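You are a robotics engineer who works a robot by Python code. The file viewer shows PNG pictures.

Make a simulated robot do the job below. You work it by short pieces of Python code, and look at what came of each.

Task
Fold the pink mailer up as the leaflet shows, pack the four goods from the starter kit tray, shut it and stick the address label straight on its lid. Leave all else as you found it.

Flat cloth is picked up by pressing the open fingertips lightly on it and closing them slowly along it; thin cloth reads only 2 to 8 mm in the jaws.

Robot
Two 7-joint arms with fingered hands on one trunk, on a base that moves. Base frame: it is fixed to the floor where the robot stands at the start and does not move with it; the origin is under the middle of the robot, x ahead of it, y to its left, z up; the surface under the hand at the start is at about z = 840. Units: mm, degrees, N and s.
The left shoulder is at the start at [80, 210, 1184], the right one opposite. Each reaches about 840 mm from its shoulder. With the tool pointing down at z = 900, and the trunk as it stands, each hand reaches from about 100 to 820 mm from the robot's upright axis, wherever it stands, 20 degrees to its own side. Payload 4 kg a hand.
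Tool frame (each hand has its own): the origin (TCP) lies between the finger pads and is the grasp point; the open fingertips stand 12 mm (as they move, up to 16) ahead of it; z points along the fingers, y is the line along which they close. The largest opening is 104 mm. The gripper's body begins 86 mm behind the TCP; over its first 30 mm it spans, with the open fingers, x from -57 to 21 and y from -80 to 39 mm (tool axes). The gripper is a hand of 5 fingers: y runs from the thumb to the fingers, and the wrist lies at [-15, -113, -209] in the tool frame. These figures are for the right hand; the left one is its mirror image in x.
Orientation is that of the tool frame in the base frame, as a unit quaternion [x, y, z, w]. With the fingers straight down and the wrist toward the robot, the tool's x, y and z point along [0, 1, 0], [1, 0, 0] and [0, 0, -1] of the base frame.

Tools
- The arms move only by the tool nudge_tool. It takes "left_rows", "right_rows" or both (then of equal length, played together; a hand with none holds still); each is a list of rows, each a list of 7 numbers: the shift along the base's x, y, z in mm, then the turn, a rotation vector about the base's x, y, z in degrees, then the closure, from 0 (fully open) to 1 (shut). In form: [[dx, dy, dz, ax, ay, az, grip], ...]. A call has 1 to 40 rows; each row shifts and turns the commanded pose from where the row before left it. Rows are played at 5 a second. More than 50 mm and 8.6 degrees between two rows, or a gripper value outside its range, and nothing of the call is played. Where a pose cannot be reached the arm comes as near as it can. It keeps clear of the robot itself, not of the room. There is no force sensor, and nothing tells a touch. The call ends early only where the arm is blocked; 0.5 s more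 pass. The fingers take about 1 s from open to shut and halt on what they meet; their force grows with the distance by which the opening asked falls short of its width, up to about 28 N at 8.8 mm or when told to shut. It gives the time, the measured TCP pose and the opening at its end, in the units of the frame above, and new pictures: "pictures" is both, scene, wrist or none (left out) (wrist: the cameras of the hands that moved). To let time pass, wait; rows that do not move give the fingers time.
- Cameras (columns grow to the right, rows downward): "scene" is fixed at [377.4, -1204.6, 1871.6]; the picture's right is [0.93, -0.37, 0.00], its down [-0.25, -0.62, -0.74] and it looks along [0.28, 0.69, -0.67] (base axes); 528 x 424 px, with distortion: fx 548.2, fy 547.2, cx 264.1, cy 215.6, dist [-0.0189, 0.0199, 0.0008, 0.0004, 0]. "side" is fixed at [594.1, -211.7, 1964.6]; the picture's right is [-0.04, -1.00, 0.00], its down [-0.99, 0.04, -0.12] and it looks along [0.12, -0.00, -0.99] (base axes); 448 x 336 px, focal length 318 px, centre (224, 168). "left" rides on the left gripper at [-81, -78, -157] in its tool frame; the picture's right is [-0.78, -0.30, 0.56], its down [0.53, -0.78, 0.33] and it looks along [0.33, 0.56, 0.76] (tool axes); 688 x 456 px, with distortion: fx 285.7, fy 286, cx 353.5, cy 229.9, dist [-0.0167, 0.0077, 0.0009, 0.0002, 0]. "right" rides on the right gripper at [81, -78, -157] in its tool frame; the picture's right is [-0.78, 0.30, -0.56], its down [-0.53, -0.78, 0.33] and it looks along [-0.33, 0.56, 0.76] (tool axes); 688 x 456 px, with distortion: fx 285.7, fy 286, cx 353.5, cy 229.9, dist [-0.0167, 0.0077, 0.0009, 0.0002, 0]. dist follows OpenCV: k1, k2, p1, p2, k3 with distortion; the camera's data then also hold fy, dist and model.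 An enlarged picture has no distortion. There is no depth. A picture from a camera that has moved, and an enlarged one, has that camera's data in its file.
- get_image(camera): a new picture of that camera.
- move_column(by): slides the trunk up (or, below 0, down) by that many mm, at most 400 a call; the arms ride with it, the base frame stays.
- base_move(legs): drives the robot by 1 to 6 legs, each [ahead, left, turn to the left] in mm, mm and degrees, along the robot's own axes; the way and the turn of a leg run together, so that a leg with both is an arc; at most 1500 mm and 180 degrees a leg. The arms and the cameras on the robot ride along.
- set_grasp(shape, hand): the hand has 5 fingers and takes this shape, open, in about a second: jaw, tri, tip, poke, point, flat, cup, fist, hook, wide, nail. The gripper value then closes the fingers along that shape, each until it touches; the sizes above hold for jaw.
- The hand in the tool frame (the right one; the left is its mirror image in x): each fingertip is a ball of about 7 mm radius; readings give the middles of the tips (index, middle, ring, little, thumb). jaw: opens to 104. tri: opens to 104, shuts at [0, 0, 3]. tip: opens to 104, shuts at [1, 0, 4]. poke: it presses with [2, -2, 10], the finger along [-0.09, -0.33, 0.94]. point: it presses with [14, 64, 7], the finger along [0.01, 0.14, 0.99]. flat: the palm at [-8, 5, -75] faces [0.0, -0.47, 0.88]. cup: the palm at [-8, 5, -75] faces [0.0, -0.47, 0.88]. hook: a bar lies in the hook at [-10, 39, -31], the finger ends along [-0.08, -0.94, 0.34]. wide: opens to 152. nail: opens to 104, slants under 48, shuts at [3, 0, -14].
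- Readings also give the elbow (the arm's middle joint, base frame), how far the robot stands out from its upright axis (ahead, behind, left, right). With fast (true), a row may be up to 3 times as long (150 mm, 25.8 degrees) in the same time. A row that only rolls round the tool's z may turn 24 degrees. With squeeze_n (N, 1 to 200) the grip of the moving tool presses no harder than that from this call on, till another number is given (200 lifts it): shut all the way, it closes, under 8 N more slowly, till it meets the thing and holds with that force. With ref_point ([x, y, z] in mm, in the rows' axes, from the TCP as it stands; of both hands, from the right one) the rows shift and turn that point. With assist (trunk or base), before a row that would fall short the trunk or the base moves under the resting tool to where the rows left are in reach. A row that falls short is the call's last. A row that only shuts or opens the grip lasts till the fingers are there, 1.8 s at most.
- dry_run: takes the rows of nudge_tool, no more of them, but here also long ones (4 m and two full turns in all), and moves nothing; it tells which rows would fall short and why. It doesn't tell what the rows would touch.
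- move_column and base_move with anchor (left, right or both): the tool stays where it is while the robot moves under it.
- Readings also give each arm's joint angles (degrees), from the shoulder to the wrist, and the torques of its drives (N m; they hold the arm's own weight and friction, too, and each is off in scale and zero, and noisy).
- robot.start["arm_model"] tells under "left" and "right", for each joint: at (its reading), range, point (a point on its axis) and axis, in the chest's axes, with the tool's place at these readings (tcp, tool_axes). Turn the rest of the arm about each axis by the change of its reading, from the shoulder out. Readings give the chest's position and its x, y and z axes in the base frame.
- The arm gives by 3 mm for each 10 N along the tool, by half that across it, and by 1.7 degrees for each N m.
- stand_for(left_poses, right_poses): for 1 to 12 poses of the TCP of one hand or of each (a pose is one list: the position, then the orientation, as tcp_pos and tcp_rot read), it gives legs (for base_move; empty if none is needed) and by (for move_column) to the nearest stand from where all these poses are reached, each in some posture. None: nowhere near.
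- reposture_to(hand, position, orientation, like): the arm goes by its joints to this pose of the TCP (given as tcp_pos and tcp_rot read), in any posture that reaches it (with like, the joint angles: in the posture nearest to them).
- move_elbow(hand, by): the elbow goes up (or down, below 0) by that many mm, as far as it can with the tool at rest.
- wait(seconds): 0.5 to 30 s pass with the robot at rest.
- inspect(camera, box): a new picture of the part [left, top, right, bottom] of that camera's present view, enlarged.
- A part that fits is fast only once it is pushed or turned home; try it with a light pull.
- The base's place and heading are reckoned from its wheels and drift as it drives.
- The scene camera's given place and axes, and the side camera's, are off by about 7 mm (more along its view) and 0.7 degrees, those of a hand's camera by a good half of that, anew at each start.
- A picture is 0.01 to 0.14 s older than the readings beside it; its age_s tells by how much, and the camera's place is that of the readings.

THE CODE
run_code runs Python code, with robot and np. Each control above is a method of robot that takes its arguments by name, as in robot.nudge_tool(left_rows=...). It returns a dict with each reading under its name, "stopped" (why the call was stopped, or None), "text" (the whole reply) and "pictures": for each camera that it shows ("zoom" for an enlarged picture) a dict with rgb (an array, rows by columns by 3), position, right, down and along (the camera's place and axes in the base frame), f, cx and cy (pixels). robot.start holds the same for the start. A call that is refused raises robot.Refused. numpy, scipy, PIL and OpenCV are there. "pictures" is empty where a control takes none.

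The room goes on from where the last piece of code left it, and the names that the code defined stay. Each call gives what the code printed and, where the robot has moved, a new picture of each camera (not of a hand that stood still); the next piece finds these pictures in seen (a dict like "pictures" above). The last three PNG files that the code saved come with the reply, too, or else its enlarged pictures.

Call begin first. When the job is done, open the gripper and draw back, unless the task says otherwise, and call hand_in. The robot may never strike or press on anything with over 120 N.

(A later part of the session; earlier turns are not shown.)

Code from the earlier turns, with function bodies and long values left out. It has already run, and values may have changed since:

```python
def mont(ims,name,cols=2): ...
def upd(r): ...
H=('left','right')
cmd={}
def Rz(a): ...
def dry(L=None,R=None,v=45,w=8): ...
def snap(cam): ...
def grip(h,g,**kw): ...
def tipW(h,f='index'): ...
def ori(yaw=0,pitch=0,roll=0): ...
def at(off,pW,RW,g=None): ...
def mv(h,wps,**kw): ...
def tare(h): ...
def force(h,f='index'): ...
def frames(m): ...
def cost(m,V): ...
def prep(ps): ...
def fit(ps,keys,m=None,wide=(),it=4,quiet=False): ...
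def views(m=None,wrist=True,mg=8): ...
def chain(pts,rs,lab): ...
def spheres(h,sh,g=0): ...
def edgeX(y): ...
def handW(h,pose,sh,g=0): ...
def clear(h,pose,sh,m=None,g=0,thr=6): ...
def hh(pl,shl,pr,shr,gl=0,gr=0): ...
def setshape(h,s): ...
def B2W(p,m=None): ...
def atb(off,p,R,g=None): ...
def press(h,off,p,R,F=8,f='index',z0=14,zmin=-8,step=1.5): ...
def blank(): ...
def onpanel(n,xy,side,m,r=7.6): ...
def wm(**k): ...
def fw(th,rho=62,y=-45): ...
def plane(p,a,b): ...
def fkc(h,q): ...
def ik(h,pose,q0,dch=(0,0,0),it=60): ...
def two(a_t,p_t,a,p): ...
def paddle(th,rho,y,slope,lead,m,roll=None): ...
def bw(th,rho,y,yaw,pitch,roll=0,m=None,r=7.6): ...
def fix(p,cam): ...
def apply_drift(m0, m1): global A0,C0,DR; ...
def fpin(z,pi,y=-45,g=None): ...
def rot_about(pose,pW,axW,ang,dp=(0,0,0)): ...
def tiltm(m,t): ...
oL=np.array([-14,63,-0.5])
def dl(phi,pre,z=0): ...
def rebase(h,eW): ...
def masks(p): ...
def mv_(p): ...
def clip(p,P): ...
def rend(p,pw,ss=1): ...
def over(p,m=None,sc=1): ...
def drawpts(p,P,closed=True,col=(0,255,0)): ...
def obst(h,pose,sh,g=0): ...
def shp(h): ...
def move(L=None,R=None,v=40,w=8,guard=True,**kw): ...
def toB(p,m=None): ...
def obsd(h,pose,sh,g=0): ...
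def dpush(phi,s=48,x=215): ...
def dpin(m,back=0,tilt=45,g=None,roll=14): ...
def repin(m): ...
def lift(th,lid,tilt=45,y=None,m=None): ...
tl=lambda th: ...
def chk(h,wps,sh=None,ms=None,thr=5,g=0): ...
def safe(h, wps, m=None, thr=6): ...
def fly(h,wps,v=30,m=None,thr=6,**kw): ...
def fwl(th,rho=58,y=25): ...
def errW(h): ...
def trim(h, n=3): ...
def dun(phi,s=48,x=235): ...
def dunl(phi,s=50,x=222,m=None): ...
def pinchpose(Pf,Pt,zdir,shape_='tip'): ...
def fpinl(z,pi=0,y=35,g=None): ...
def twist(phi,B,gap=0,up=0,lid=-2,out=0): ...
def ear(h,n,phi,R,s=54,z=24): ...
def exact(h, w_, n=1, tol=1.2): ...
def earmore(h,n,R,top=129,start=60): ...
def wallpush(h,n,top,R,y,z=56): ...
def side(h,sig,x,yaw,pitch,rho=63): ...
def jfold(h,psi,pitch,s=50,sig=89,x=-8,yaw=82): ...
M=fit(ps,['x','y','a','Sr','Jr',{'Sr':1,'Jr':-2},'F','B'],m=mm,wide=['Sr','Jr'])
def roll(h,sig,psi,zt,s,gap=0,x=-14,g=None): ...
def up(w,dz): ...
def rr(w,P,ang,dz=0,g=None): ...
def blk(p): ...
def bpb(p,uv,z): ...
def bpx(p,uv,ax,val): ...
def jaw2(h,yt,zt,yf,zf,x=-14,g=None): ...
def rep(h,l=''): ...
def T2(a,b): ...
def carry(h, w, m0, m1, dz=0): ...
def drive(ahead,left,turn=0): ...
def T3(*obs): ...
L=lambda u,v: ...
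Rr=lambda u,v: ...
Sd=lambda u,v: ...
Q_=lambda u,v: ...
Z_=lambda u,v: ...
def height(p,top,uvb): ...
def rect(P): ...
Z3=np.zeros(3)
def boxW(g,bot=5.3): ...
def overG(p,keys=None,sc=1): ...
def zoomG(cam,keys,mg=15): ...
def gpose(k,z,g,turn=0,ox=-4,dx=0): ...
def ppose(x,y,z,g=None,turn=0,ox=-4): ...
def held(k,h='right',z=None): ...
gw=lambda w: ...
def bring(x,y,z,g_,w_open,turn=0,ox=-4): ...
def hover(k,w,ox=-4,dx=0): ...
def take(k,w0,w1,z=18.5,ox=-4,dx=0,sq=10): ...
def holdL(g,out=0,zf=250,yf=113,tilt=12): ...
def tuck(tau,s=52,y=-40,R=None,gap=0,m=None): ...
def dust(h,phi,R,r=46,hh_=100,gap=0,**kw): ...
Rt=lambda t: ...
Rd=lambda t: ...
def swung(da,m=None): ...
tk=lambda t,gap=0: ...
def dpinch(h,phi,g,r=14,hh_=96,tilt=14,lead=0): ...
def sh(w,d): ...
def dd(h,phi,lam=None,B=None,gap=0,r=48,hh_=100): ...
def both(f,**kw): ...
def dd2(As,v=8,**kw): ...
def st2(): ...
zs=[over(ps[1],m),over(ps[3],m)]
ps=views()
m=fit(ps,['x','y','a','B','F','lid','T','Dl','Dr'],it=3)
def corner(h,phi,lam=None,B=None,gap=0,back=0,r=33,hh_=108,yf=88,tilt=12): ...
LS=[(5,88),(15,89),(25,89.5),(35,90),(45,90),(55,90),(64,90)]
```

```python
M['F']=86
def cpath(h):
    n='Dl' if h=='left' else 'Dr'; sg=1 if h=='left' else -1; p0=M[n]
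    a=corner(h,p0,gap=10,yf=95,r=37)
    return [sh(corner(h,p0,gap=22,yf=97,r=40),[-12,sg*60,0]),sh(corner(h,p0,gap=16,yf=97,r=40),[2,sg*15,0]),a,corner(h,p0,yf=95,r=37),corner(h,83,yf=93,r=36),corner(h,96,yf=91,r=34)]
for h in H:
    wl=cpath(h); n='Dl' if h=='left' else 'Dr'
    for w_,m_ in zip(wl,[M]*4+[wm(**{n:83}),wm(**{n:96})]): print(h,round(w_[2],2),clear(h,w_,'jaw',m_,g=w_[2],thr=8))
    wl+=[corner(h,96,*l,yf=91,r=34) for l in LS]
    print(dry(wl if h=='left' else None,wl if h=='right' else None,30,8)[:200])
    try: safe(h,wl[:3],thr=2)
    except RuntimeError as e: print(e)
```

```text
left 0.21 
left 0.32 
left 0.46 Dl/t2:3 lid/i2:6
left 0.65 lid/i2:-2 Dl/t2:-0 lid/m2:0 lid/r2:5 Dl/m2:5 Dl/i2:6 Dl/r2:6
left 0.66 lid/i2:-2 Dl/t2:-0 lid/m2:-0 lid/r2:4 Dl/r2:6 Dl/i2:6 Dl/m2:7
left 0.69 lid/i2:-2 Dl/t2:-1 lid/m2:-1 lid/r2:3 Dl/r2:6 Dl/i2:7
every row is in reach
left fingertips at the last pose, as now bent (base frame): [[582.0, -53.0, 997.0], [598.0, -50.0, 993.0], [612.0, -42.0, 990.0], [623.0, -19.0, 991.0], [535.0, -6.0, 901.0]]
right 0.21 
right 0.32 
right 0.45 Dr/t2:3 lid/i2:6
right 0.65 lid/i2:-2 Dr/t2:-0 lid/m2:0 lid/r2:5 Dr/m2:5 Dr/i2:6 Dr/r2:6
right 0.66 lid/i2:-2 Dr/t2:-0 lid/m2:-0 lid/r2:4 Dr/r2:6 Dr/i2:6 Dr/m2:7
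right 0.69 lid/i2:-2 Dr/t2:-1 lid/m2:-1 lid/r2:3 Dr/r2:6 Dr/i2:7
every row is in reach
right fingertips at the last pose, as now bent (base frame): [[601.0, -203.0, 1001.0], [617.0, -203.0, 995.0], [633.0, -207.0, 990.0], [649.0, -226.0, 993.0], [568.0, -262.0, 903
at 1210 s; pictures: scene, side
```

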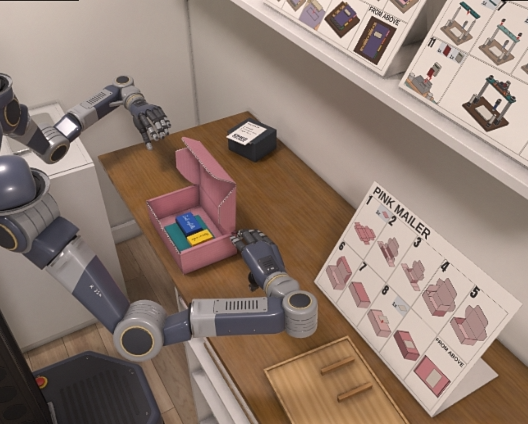

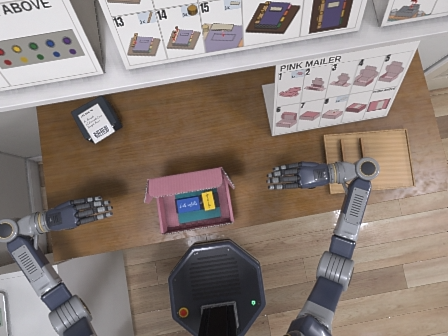

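```python
CP={h:cpath(h) for h in H}
for h in H:
    fly(h,CP[h][:2],thr=3,quiet=True); print(trim(h)); mv(h,CP[h][2:3],v=10,quiet=True); exact(h,CP[h][2],n=2); tare(h)
move(L=CP['left'][3:],R=CP['right'][3:],v=5,w=2,quiet=True)
def st3():
    for h in H: print(h,np.round(errW(h),1),'th',blk(tipW(h,'thumb')),'ix',blk(tipW(h,'index')),'F',force(h))
st3()
ps=views(); m=fit(ps,['x','y','a','B','lid','Dl','Dr'],m=wm(Dl=92,Dr=92),it=3)
zs=[over(ps[1],m),over(ps[3],m)]
def cc(As,v=6,phi=96): move(L=[corner('left',phi,a[0],a[1],yf=91,r=34,hh_=a[2]) for a in As],R=[corner('right',phi,a[0],a[1],yf=91,r=34,hh_=a[2]) for a in As],v=v,w=3,quiet=True)
cc([(5,88,107),(15,89,106)]); st3()
ps=views(); m=fit(ps,['x','y','a','B','lid','Dl','Dr'],m=wm(Dl=92,Dr=92,B=89,lid=14),it=4)
mont(zs+[over(ps[1],m),over(ps[3],m)],'a.png')
```

```text
[ 1.2 -0.9 -2.3]
[ 2.  -0.7 -0.6]
left [-1.6 -0.6 -0.4] th [ 50.2 111.2 182. ] ix [ 87.6  90.4 185.9] F [-0.7  2.3  1.2]
right [0.9 1.5 1.3] th [  50.6 -111.4  183. ] ix [ 93.  -87.5 187.7] F [-0.3 -3.8  0.8]
fit {'F': 86, 'B': 87, 'T': 58.2, 'eFl': 90, 'eBl': 90, 'Dl': 97.5, 'Sl': 90, 'eFr': 90, 'eBr': 90, 'Dr': 96.8, 'Sr': 90, 'x': -42.8, 'y': 9.2, 'a': 1.2, 'Jl': 180, 'Jr': 180}
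left [0.5 0.9 0.4] th [ 17.  111.6 168.2] ix [ 53.8  91.  183.7] F [0.4 3.8 2.3]
right [1.2 0.5 0.1] th [  16.2 -113.5  166.6] ix [ 55.5 -88.5 183.1] F [-0.8 -4.2  2.2]
fit {'F': 86, 'B': 89, 'lid': 14, 'T': 58.2, 'eFl': 90, 'eBl': 90, 'Dl': 95.0, 'Sl': 90, 'eFr': 90, 'eBr': 90, 'Dr': 93.8, 'Sr': 90, 'x': -44.0, 'y': 8.7, 'a': 1.2, 'Jl': 180, 'Jr': 180}
at 1229 s; pictures: scene, right, left, side, a.png
```

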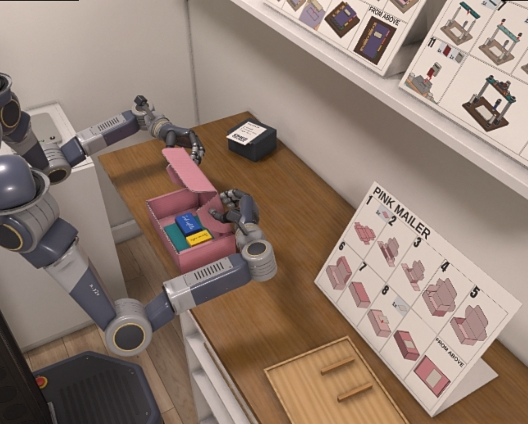

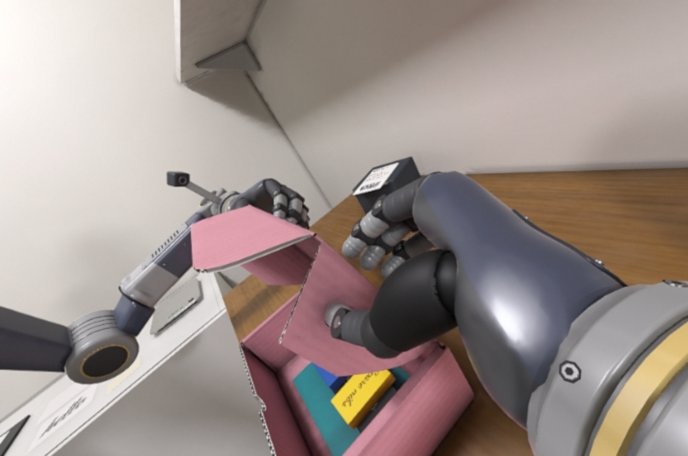

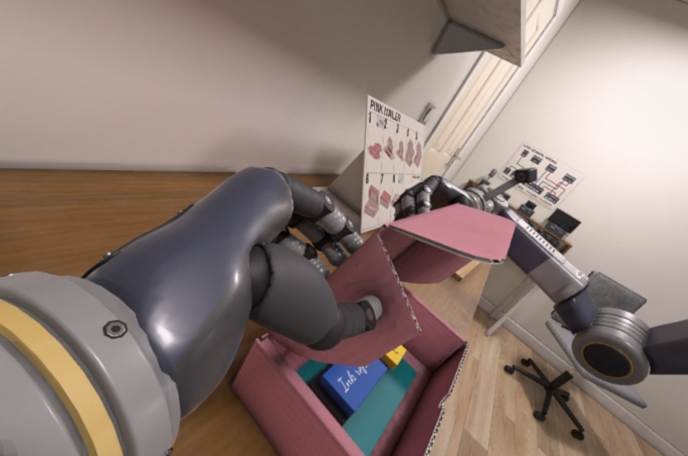

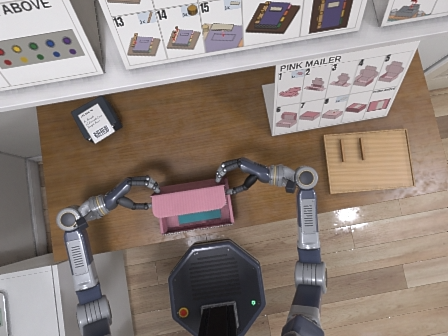

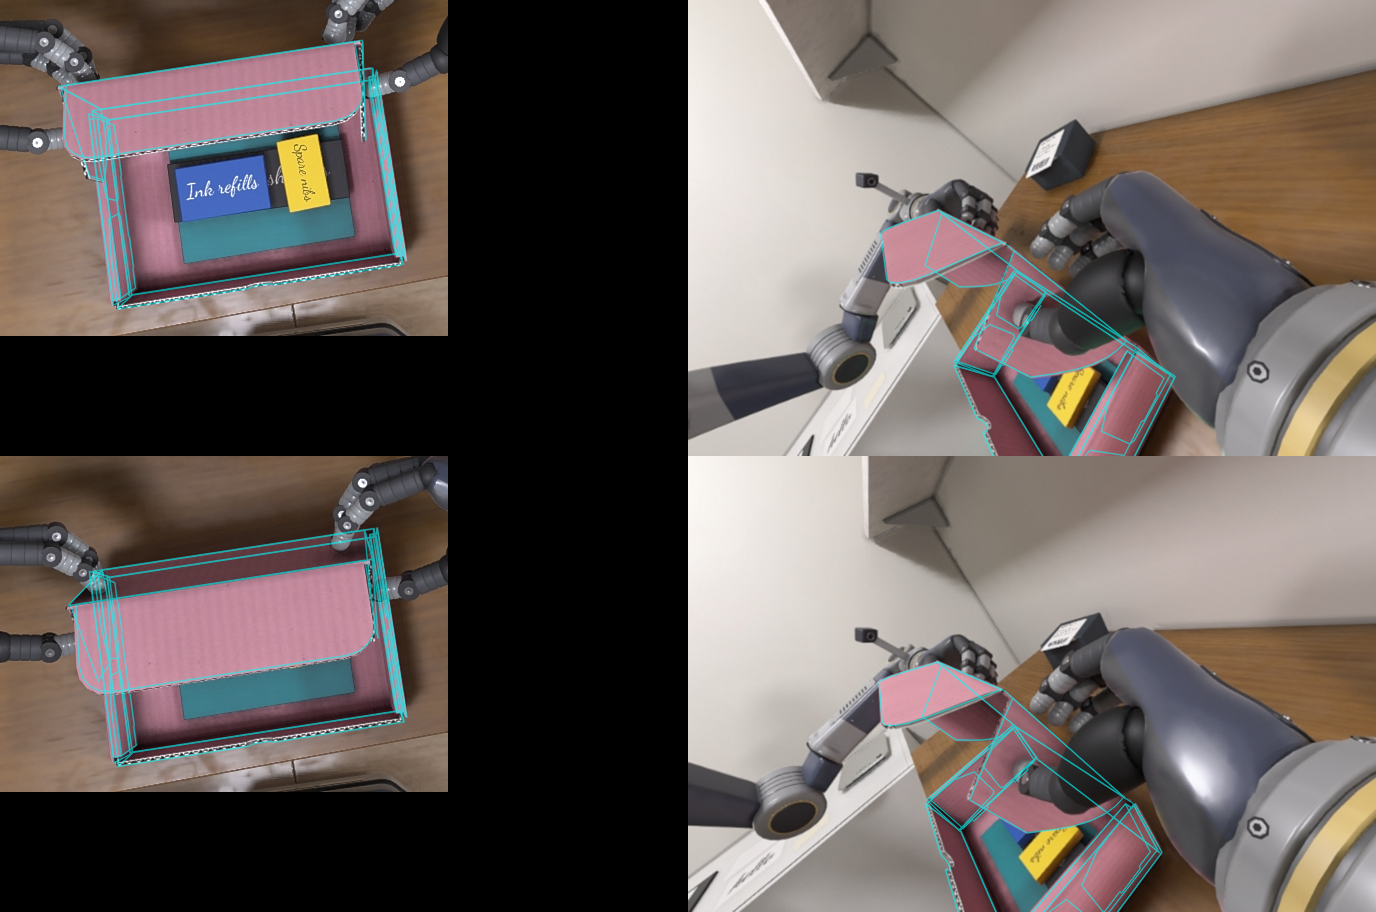

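```python
cc([(25,89.5,105)]); st3()
ps=views(); m=fit(ps,['x','y','a','B','lid','Dl','Dr'],m={**m,'lid':23,'B':89.5},it=4)
zs=[over(ps[2],m),over(ps[3],m)]
cc([(35,90,105)]); st3()
ps=views(); m=fit(ps,['x','y','a','B','lid','Dl','Dr'],m={**m,'lid':33,'B':90},it=4)
mont(zs+[ps[2]['rgb'],ps[3]['rgb']],'a.png')
```

```text
left [-1.6  1.2  1.2] th [ -0.8 113.5 155.7] ix [ 34.3  90.2 177.4] F [0.2 4.4 3.2]
right [ 0.  -0.9  1.8] th [   0.7 -111.7  156.1] ix [ 35.4 -89.8 178.3] F [-0.2 -4.6  2. ]
fit {'F': 86, 'B': 90.0, 'lid': 22.8, 'T': 58.2, 'eFl': 90, 'eBl': 90, 'Dl': 83.0, 'Sl': 90, 'eFr': 90, 'eBr': 90, 'Dr': 91.0, 'Sr': 90, 'x': -44.5, 'y': 8.7, 'a': 1.2, 'Jl': 180, 'Jr': 180}
left [-2.   0.6  1.1] th [-14.8 112.9 141.2] ix [ 16.   89.6 168.8] F [1.9 4.4 4.1]
right [ 0.3 -0.7  0.8] th [ -12.3 -113.2  139.8] ix [ 17.7 -89.7 168.7] F [ 0.  -5.2  1.9]
fit {'F': 86, 'B': 90, 'lid': 33, 'T': 58.2, 'eFl': 90, 'eBl': 90, 'Dl': 82.5, 'Sl': 90, 'eFr': 90, 'eBr': 90, 'Dr': 94.8, 'Sr': 90, 'x': -45.0, 'y': 8.7, 'a': 1.6, 'Jl': 180, 'Jr': 180}
at 1232 s; pictures: scene, right, left, side, a.png
```

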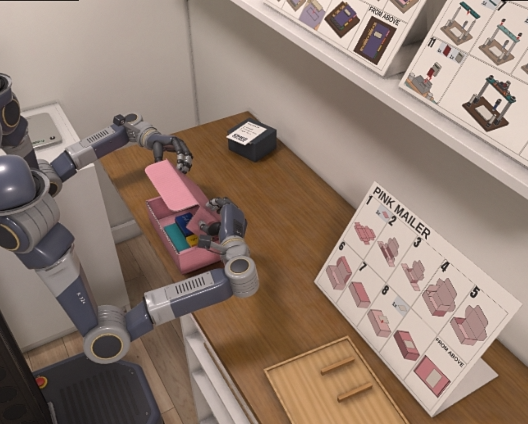

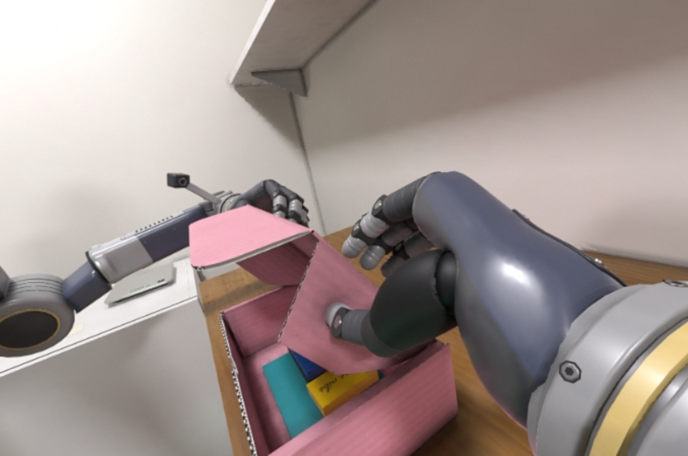

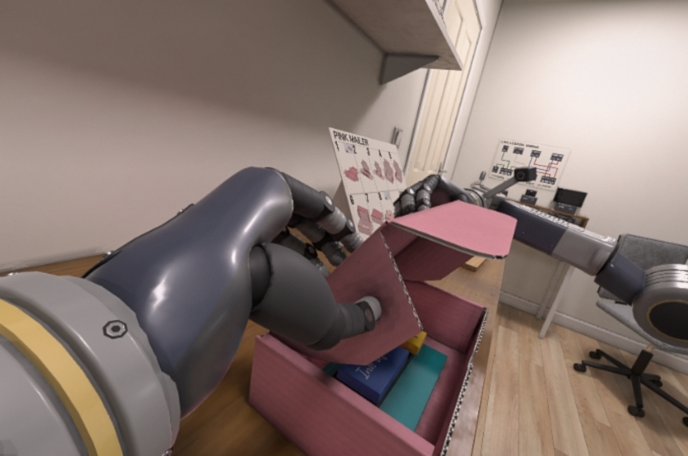

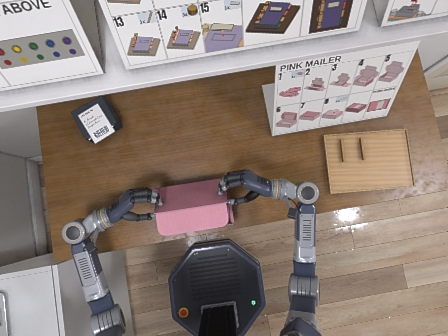

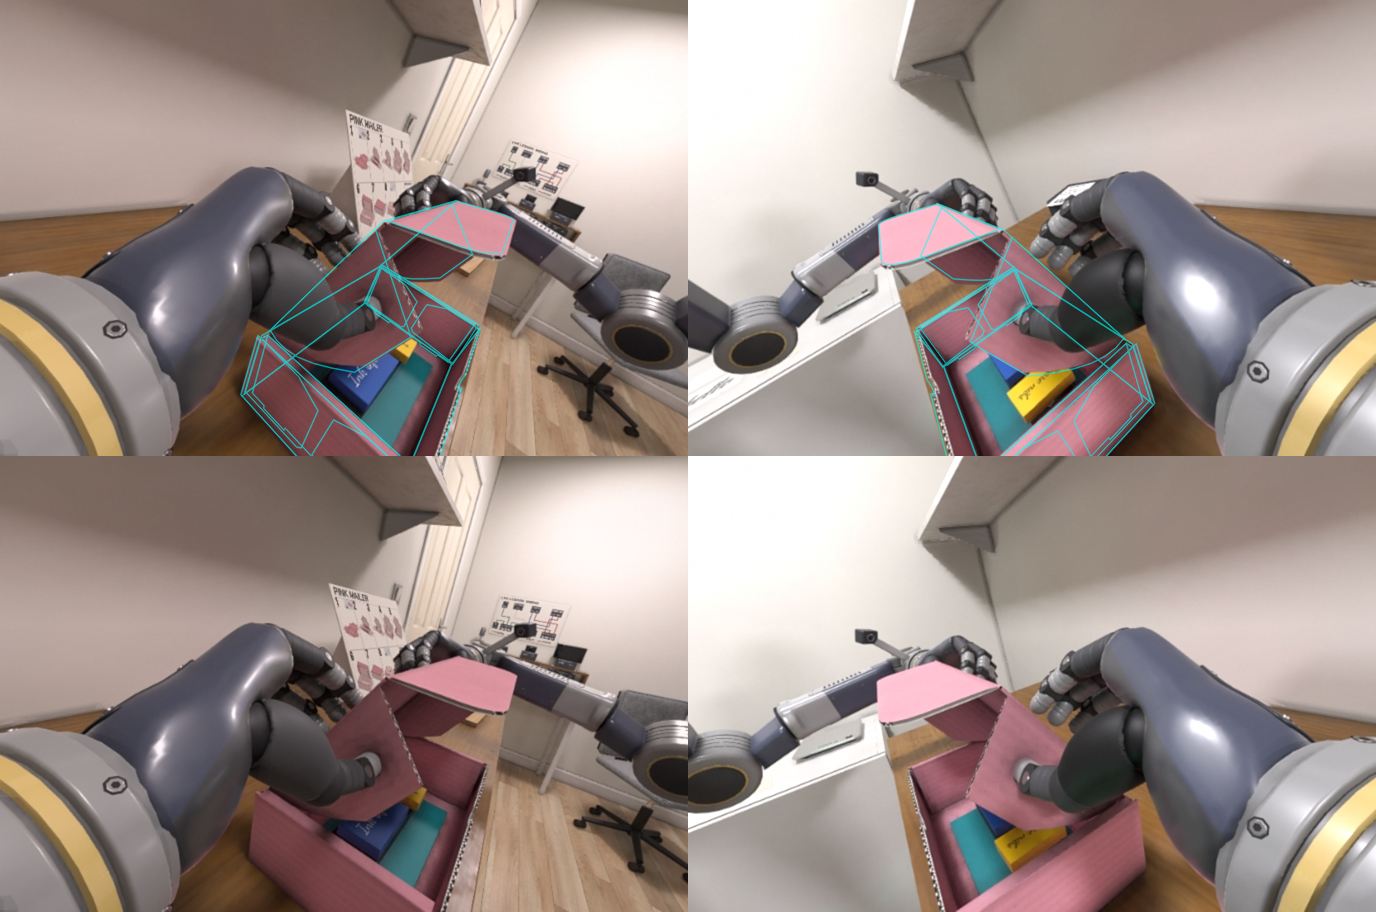

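```python
cc([(45,90,105),(54,90,106)]); st3()
zs=[snap('left')['rgb'],snap('right')['rgb']]
move(L=[corner('left',96,63,90,yf=91,r=32,hh_=109)],R=[corner('right',96,63,90,yf=91,r=32,hh_=109)],v=6,w=3,quiet=True); st3()
ps=views(); m=fit(ps,['x','y','a','B','lid','T','F'],m={**m,'lid':61,'B':90,'Dl':93,'Dr':93},it=4)
mont(zs+[over(ps[2],m),over(ps[0],m)],'a.png')
```

```text
right err [-0.6 -1.1  3.1] [ 0.1  0.  -0.2] w 31.9 J [ 48  19 -36  77 105 -90 -57] elz 943
left [-1.5  1.3  0.8] th [-32.2 113.6 109.2] ix [-11.8  90.4 145.2] F [1.  6.3 2.4]
right [-0.7 -1.1  3.1] th [ -31.8 -112.5  111.4] ix [-11.8 -90.1 147.5] F [ 1.  -7.7  1.8]
right err [0.1 1.6 2.8] [ 0.2 -0.3  0.2] w 29.6 J [ 48  18 -36  77 105 -92 -68] elz 939
left [-0.3  1.   1.9] th [-37.3 113.8  95.7] ix [-23.4  89.6 134.2] F [1.9 6.5 2.2]
right [0.2 1.6 2.8] th [ -34.6 -110.5   95.6] ix [-23.8 -87.7 133.7] F [ 1.4 -8.7  0.8]
fit {'F': 89, 'B': 90, 'lid': 59.8, 'T': 56.2, 'eFl': 90, 'eBl': 90, 'Dl': 93, 'Sl': 90, 'eFr': 90, 'eBr': 90, 'Dr': 93, 'Sr': 90, 'x': -46.0, 'y': 8.4, 'a': 1.2, 'Jl': 180, 'Jr': 180}
at 1235 s; pictures: scene, right, left, side, a.png
```

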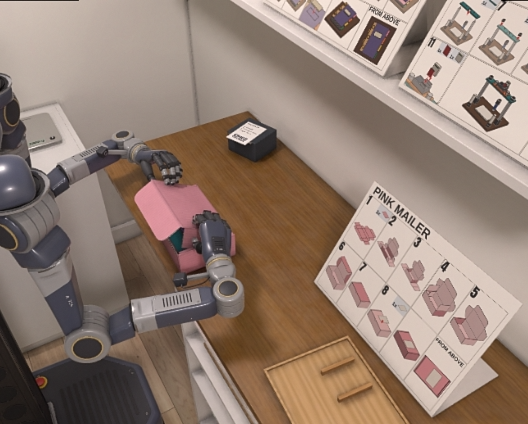

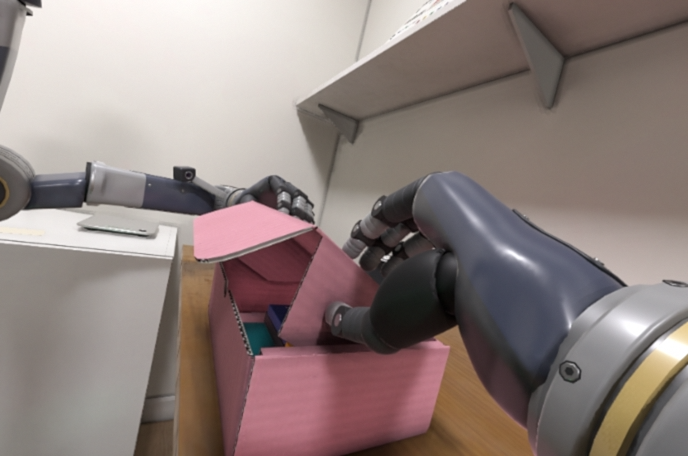

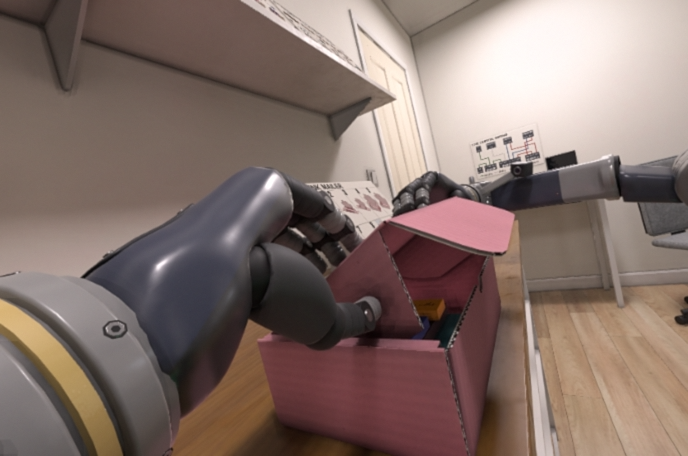

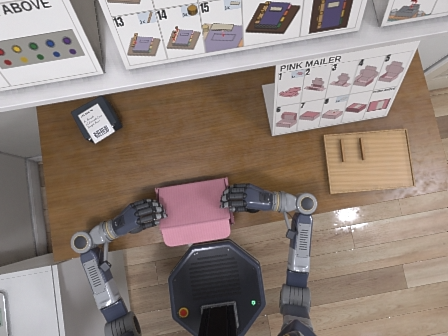

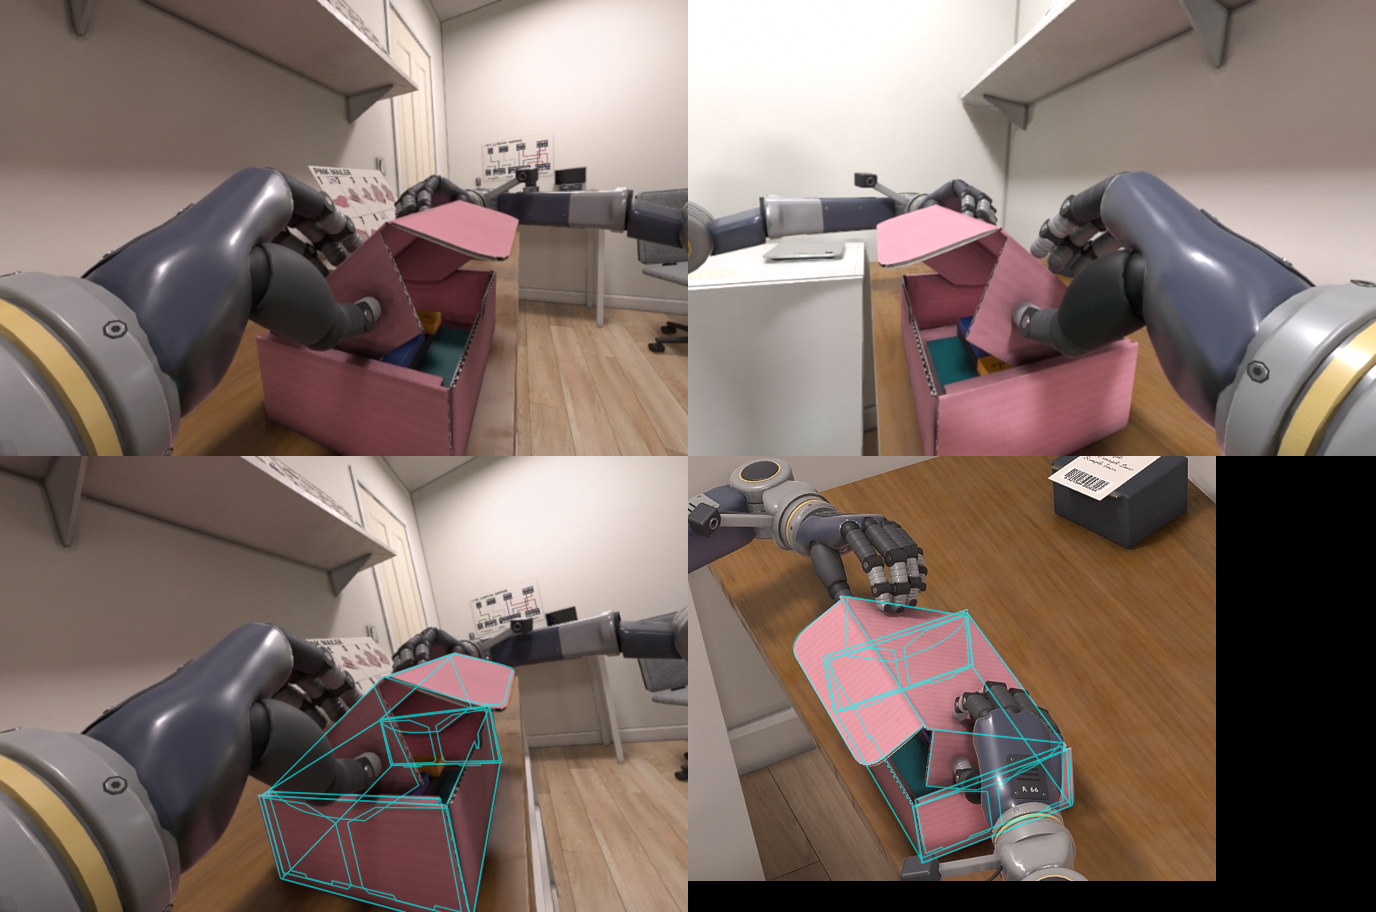

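```python
def c2(phi,lam,**kw): return dict(L=[corner('left',phi,lam,90,**kw)],R=[corner('right',phi,lam,90,**kw)])
move(**c2(80,58,yf=92,r=34,hh_=109),v=5,w=2,quiet=True)
for lam in (50,42):
    move(**c2(76,lam,yf=93,r=36,hh_=109),v=6,w=3,quiet=True)
    ps=views(); m=fit(ps,['x','y','a','B','lid'],m={**m,'lid':lam,'Dl':88,'Dr':88,'F':86.5},it=4)
move(**c2(72,34,yf=94,r=37,hh_=109),v=6,w=3,quiet=True)
ps=views(); m=fit(ps,['x','y','a','B','lid','T'],m=m,it=4)
mont([over(p,m) for p in ps],'a.png')
```

```text
fit {'F': 86.5, 'B': 91, 'lid': 48, 'T': 56.2, 'eFl': 90, 'eBl': 90, 'Dl': 88, 'Sl': 90, 'eFr': 90, 'eBr': 90, 'Dr': 88, 'Sr': 90, 'x': -45.0, 'y': 8.4, 'a': 1.9, 'Jl': 180, 'Jr': 180}
fit {'F': 86.5, 'B': 91, 'lid': 47, 'T': 56.2, 'eFl': 90, 'eBl': 90, 'Dl': 88, 'Sl': 90, 'eFr': 90, 'eBr': 90, 'Dr': 88, 'Sr': 90, 'x': -45.0, 'y': 8.9, 'a': 1.6, 'Jl': 180, 'Jr': 180}
fit {'F': 86.5, 'B': 91.5, 'lid': 46.0, 'T': 55.5, 'eFl': 90, 'eBl': 90, 'Dl': 88, 'Sl': 90, 'eFr': 90, 'eBr': 90, 'Dr': 88, 'Sr': 90, 'x': -44.5, 'y': 8.9, 'a': 1.6, 'Jl': 180, 'Jr': 180}
at 1241 s; pictures: scene, right, left, side, a.png
```

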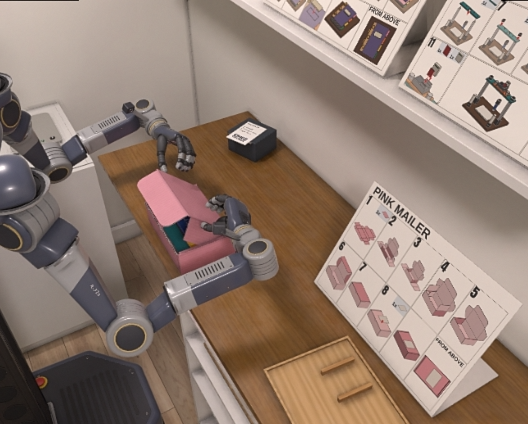

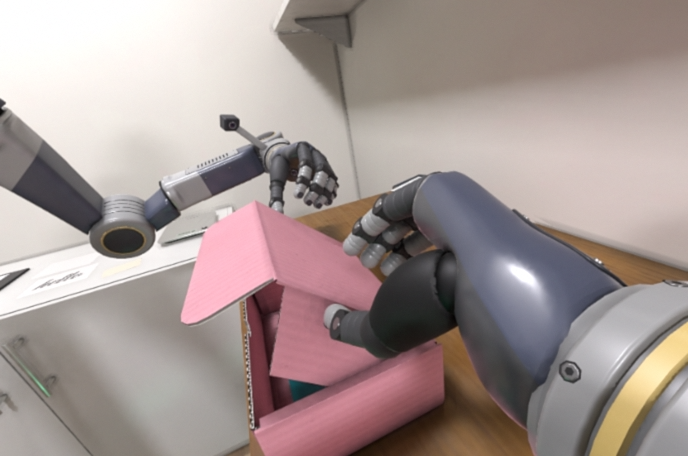

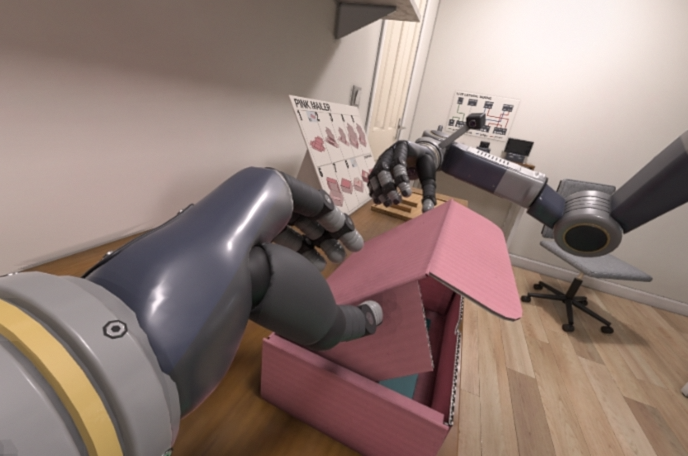

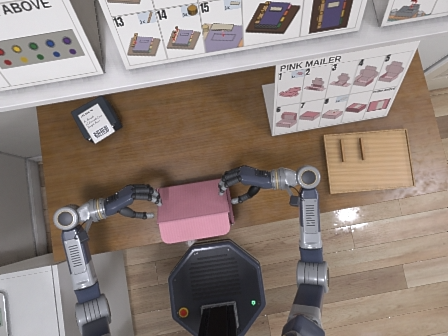

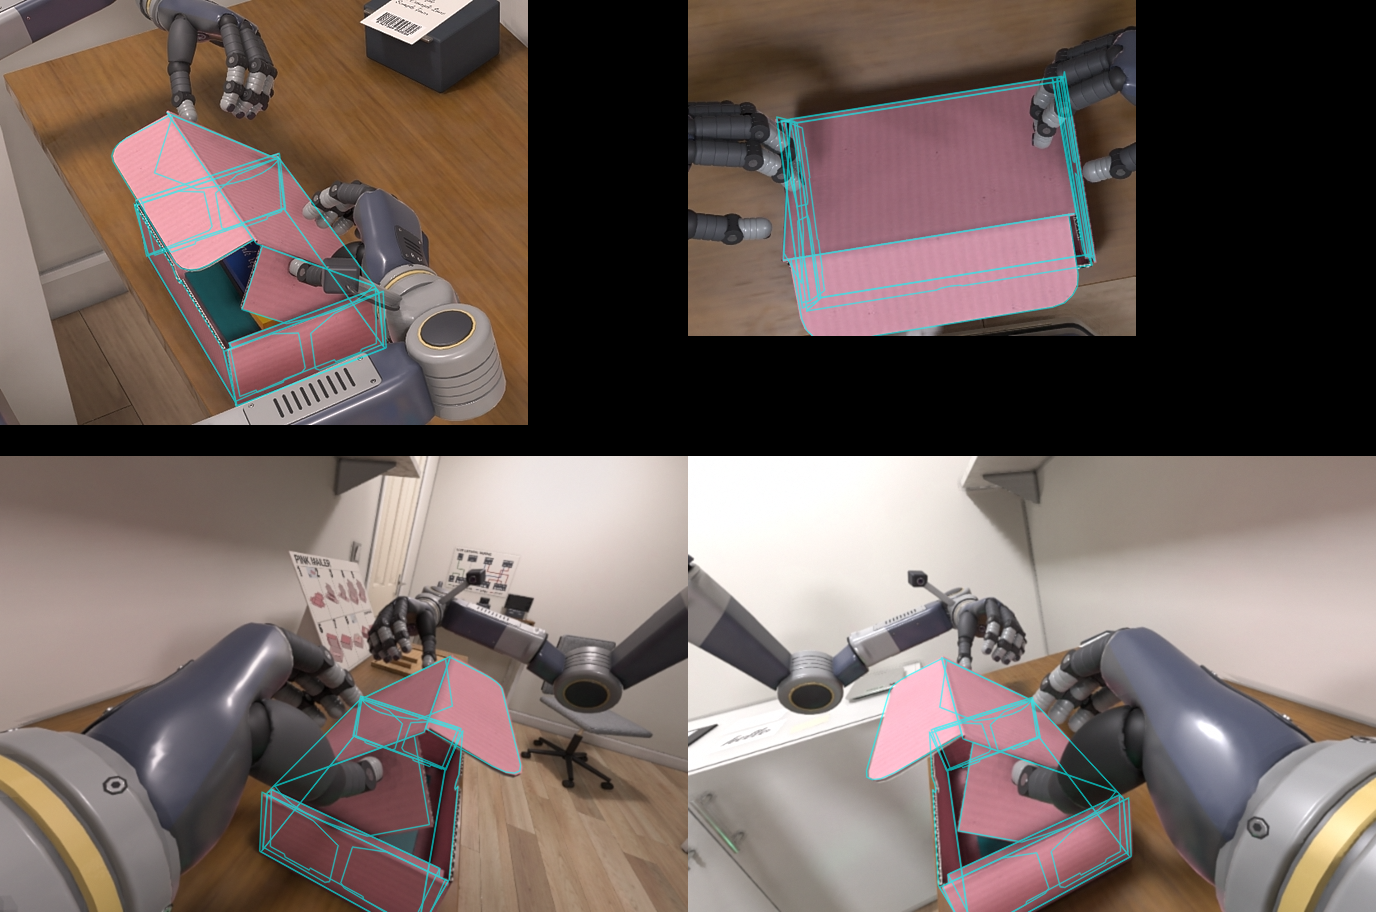

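```python
M.update(m)
move(L=[sh(cmd['left'],[5,40,15]),sh(cmd['left'],[-30,110,30])],R=[sh(cmd['right'],[5,-40,15]),sh(cmd['right'],[-30,-110,30])],v=20,quiet=True)
ps=views(); m=fit(ps,['x','y','a','B','lid','T'],it=3); M.update(m)
def tcorner(lam,tau,s=42,d=32,y=0,gap=0,back=0,yaw=0,B=90,h='right'):
    m=wm(B=B,lid=lam+90-B,T=tau); Rb=Rz(M['a'])
    Pt=onpanel('T',(295.5+s,y),-1,m,7.4); Pf=onpanel('lid',(295.5-d,y),-1,m,7.4)
    Pf=Pf+Rb.apply([0,1,0])*np.linalg.norm(Pf-Pt)*np.tan(np.radians(yaw))
    v=Pf-Pt; dd_=np.linalg.norm(v); v/=dd_; z=np.cross(Rb.apply([0,1,0]),v); z*=np.sign(-z[2])
    R=two((0,1,0),(0,0,1),v,z)
    return at(np.array([0,-0.5,3.5]),(Pf+Pt)/2-back*R.apply([0,0,1]),R,float(np.clip((118-dd_-2*gap)/103,0,1)))
TP=[(47,56),(49,72),(52,88),(56,100),(60,104),(66,102),(71,100)]
for yaw in (0,20,35):
  for y in (-10,):
    wl=[tcorner(47,56,gap=10,back=50,y=y,yaw=yaw)]+[tcorner(*t,y=y,yaw=yaw) for t in TP]
    print(yaw,y,dry(None,[atb(Z3,[-40,-150,240],ori(40,10))]+wl,30,8)[:220])
for t in TP:
    m_=wm(B=90,lid=t[0],T=t[1]); print(t,'tip',blk(onpanel('T',(362.3,0),-1,m_,0.9)),'thumb',blk(onpanel('T',(337.5,0),-1,m_,7.4)),clear('right',tcorner(*t,y=-10,yaw=20),'jaw',m_,g=tcorner(*t)[2]))
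def bstop(gap=0,y=30,z=52,R=None): return at(oL,onpanel('B',(75.5+z,y),-1,M,7.4+gap),Rz(M['a'])*(R or ori(-90,28)))
print(clear('left',bstop(),'point',M,thr=10),obst('left',bstop(),'point'))
print(dry([atb(oL,[90,190,130],ori(-85,25)),bstop(12,y=130),bstop(12),bstop()],None,30,8)[:200])
```

```text
right err [ 0.1  5.  -0.3] [-0.3 -0.2 -0.2] w 36.1 J [  52   42  -36   67  108 -107  -32] elz 998
fit {'F': 86.5, 'B': 91.8, 'lid': 45.2, 'T': 55.8, 'eFl': 90, 'eBl': 90, 'Dl': 88, 'Sl': 90, 'eFr': 90, 'eBr': 90, 'Dr': 88, 'Sr': 90, 'x': -44.5, 'y': 8.9, 'a': 1.4, 'Jl': 180, 'Jr': 180}
0 -10 every row is in reach
right fingertips at the last pose, as now bent (base frame): [[563.0, -135.0, 958.0], [565.0, -152.0, 958.0], [564.0, -168.0, 961.0], [560.0, -185.0, 972.0], [523.0, -146.0, 927.0]]
20 -10 every row is in reach
right fingertips at the last pose, as now bent (base frame): [[558.0, -117.0, 956.0], [564.0, -132.0, 959.0], [568.0, -147.0, 966.0], [568.0, -161.0, 980.0], [524.0, -144.0, 928.0]]
35 -10 every row is in reach
right fingertips at the last pose, as now bent (base frame): [[552.0, -102.0, 953.0], [562.0, -115.0, 959.0], [568.0, -128.0, 968.0], [570.0, -139.0, 984.0], [526.0, -140.0, 930.0]]
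(47, 56) tip [-97.3   0.  159.3] thumb [-74.6   0.  171.2] lid/i2:-3 T/t2:-1 lid/m2:-0
(49, 72) tip [-93.2   0.  136. ] thumb [-75.3   0.  154.4] lid/i2:-4 T/t2:-1 lid/m2:0
(52, 88) tip [-84.    0.  113.1] thumb [-73.    0.  136.3] lid/i2:-4 T/t2:-2 lid/m2:0
(56, 100) tip [-74.4  -0.   94.7] thumb [-70.2   0.  120. ] lid/i2:-5 T/t2:-2 lid/m2:0
(60, 104) tip [-71.1  -0.   82.7] thumb [-70.5   0.  108.4] lid/i2:-5 T/t2:-2 lid/m2:1
(66, 102) tip [-73.6   0.   67.8] thumb [-74.8   0.   93.4] lid/i2:-5 T/t2:-2 lid/m2:0
(71, 100) tip [-74.8   0.   55.2] thumb [-77.4   0.   80.7] lid/i2:-5 T/t2:-2 lid/m2:0 F/t2:4
B/t2:-4 Sl/t1:-3 B/t1:-2 eBl/t1:-1 B/i2:-0 Il/t1:1 Sl/t0:1 
every row is in reach
left fingertips at the last pose, as now bent (base frame): [[676.0, -58.0, 874.0], [693.0, -56.0, 874.0], [709.0, -52.0, 878.0], [723.0, -47.0, 890.0], [678.0, -12.0, 851.0]]
at 1243 s; pictures: scene, right, left, side, 2096_zoom.png, 2097_zoom.png
```

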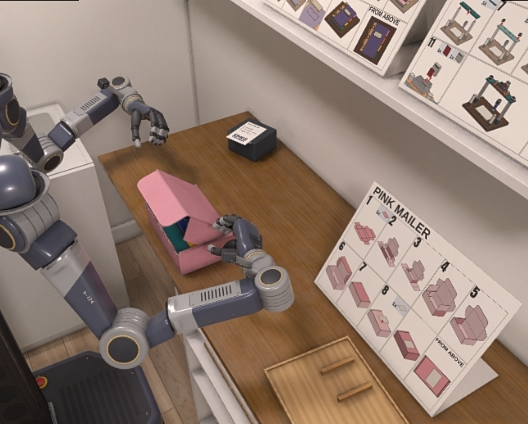

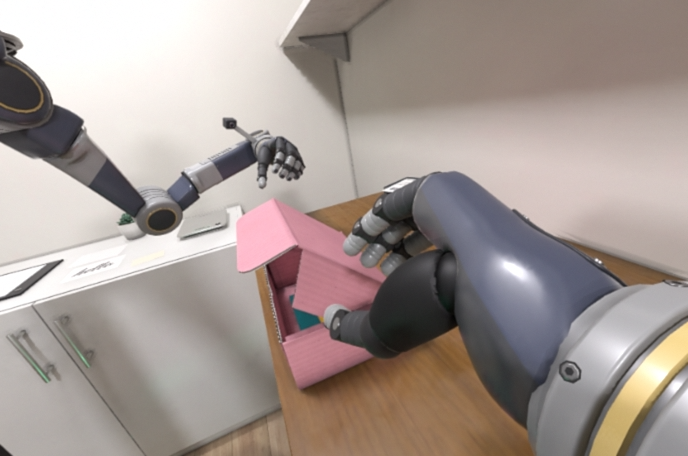

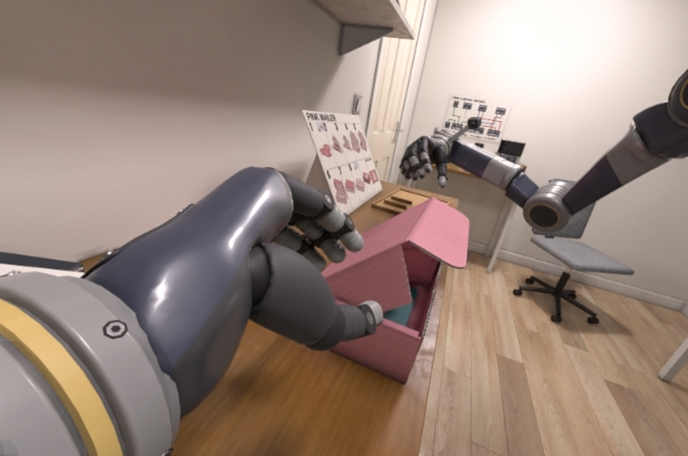

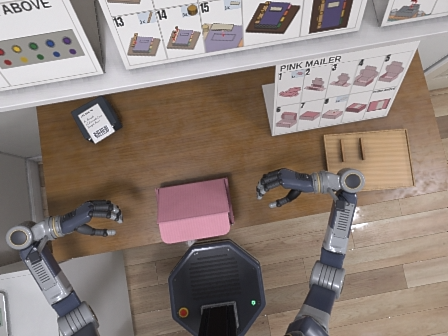

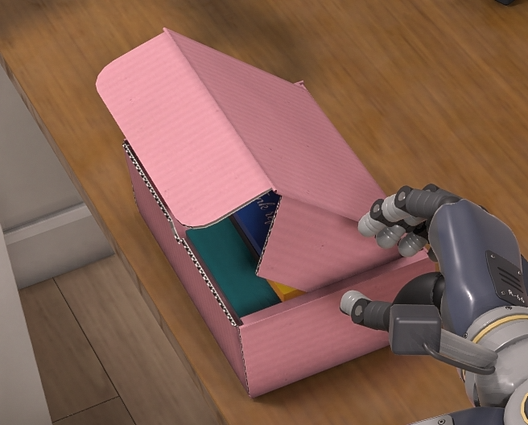

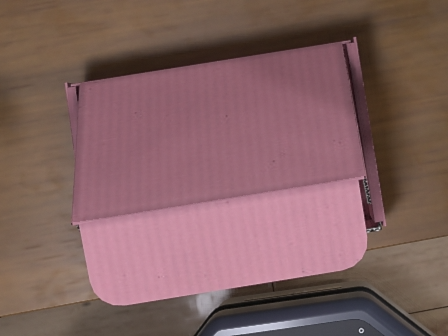

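```python
Rbs=ori(-97,28)
print(clear('left',bstop(R=Rbs),'point',M,thr=10),obst('left',bstop(R=Rbs),'point'))
fly('left',[atb(Z3,[40,250,170],ori(-85,25),0)],quiet=True)
setshape('left','point'); cmd['left'][2]=0
fly('left',[bstop(15,y=150,z=75,R=Rbs),bstop(12,y=100,R=Rbs),bstop(10,y=25,R=Rbs)],quiet=True,thr=3); print(trim('left'))
mv('left',[bstop(3,y=25,R=Rbs)],v=5,quiet=True); exact('left',bstop(3,y=25,R=Rbs)); mv('left',[bstop(0.3,y=25,R=Rbs)],v=5,quiet=True); tare('left')
print(blk(tipW('left','index')),blk(tipW('left','thumb')))
ps=views(); m=fit(ps,['x','y','a','B','lid','T'],it=3); M.update(m)
lam0=M['lid']+M['B']-90; B0=M['B']
TC=lambda lam,tau,**kw: tcorner(lam,tau,**{'y':12,'B':B0,**kw})
fly('right',[atb(Z3,[-40,-150,250],ori(40,10),0.3),TC(lam0,M['T'],gap=10,back=50),TC(lam0,M['T'],gap=8,back=12)],quiet=True,thr=3); print(trim('right'))
ps=views(); mont([over(p,M) for p in ps],'a.png'); print(hh(cmd['left'],'point',TC(70,100),'jaw',0,0.6))
```

```text
B/i2:-0 B/t2:1 B/i1:4 lid/i1:4 lid/i2:5 B/t1:6 lid/t2:7 
[-0.6 -0.4  0.8]
[79.8 25.3 52.7] [81.3 65.7 62.2]
fit {'F': 86.5, 'B': 91.8, 'lid': 45.2, 'T': 55.8, 'eFl': 90, 'eBl': 90, 'Dl': 88, 'Sl': 90, 'eFr': 90, 'eBr': 90, 'Dr': 88, 'Sr': 90, 'x': -44.5, 'y': 8.9, 'a': 1.4, 'Jl': 180, 'Jr': 180}
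[-0.2  1.9  1.5]
hands 117 i1-i2
at 1258 s; pictures: scene, right, left, side, a.png
```

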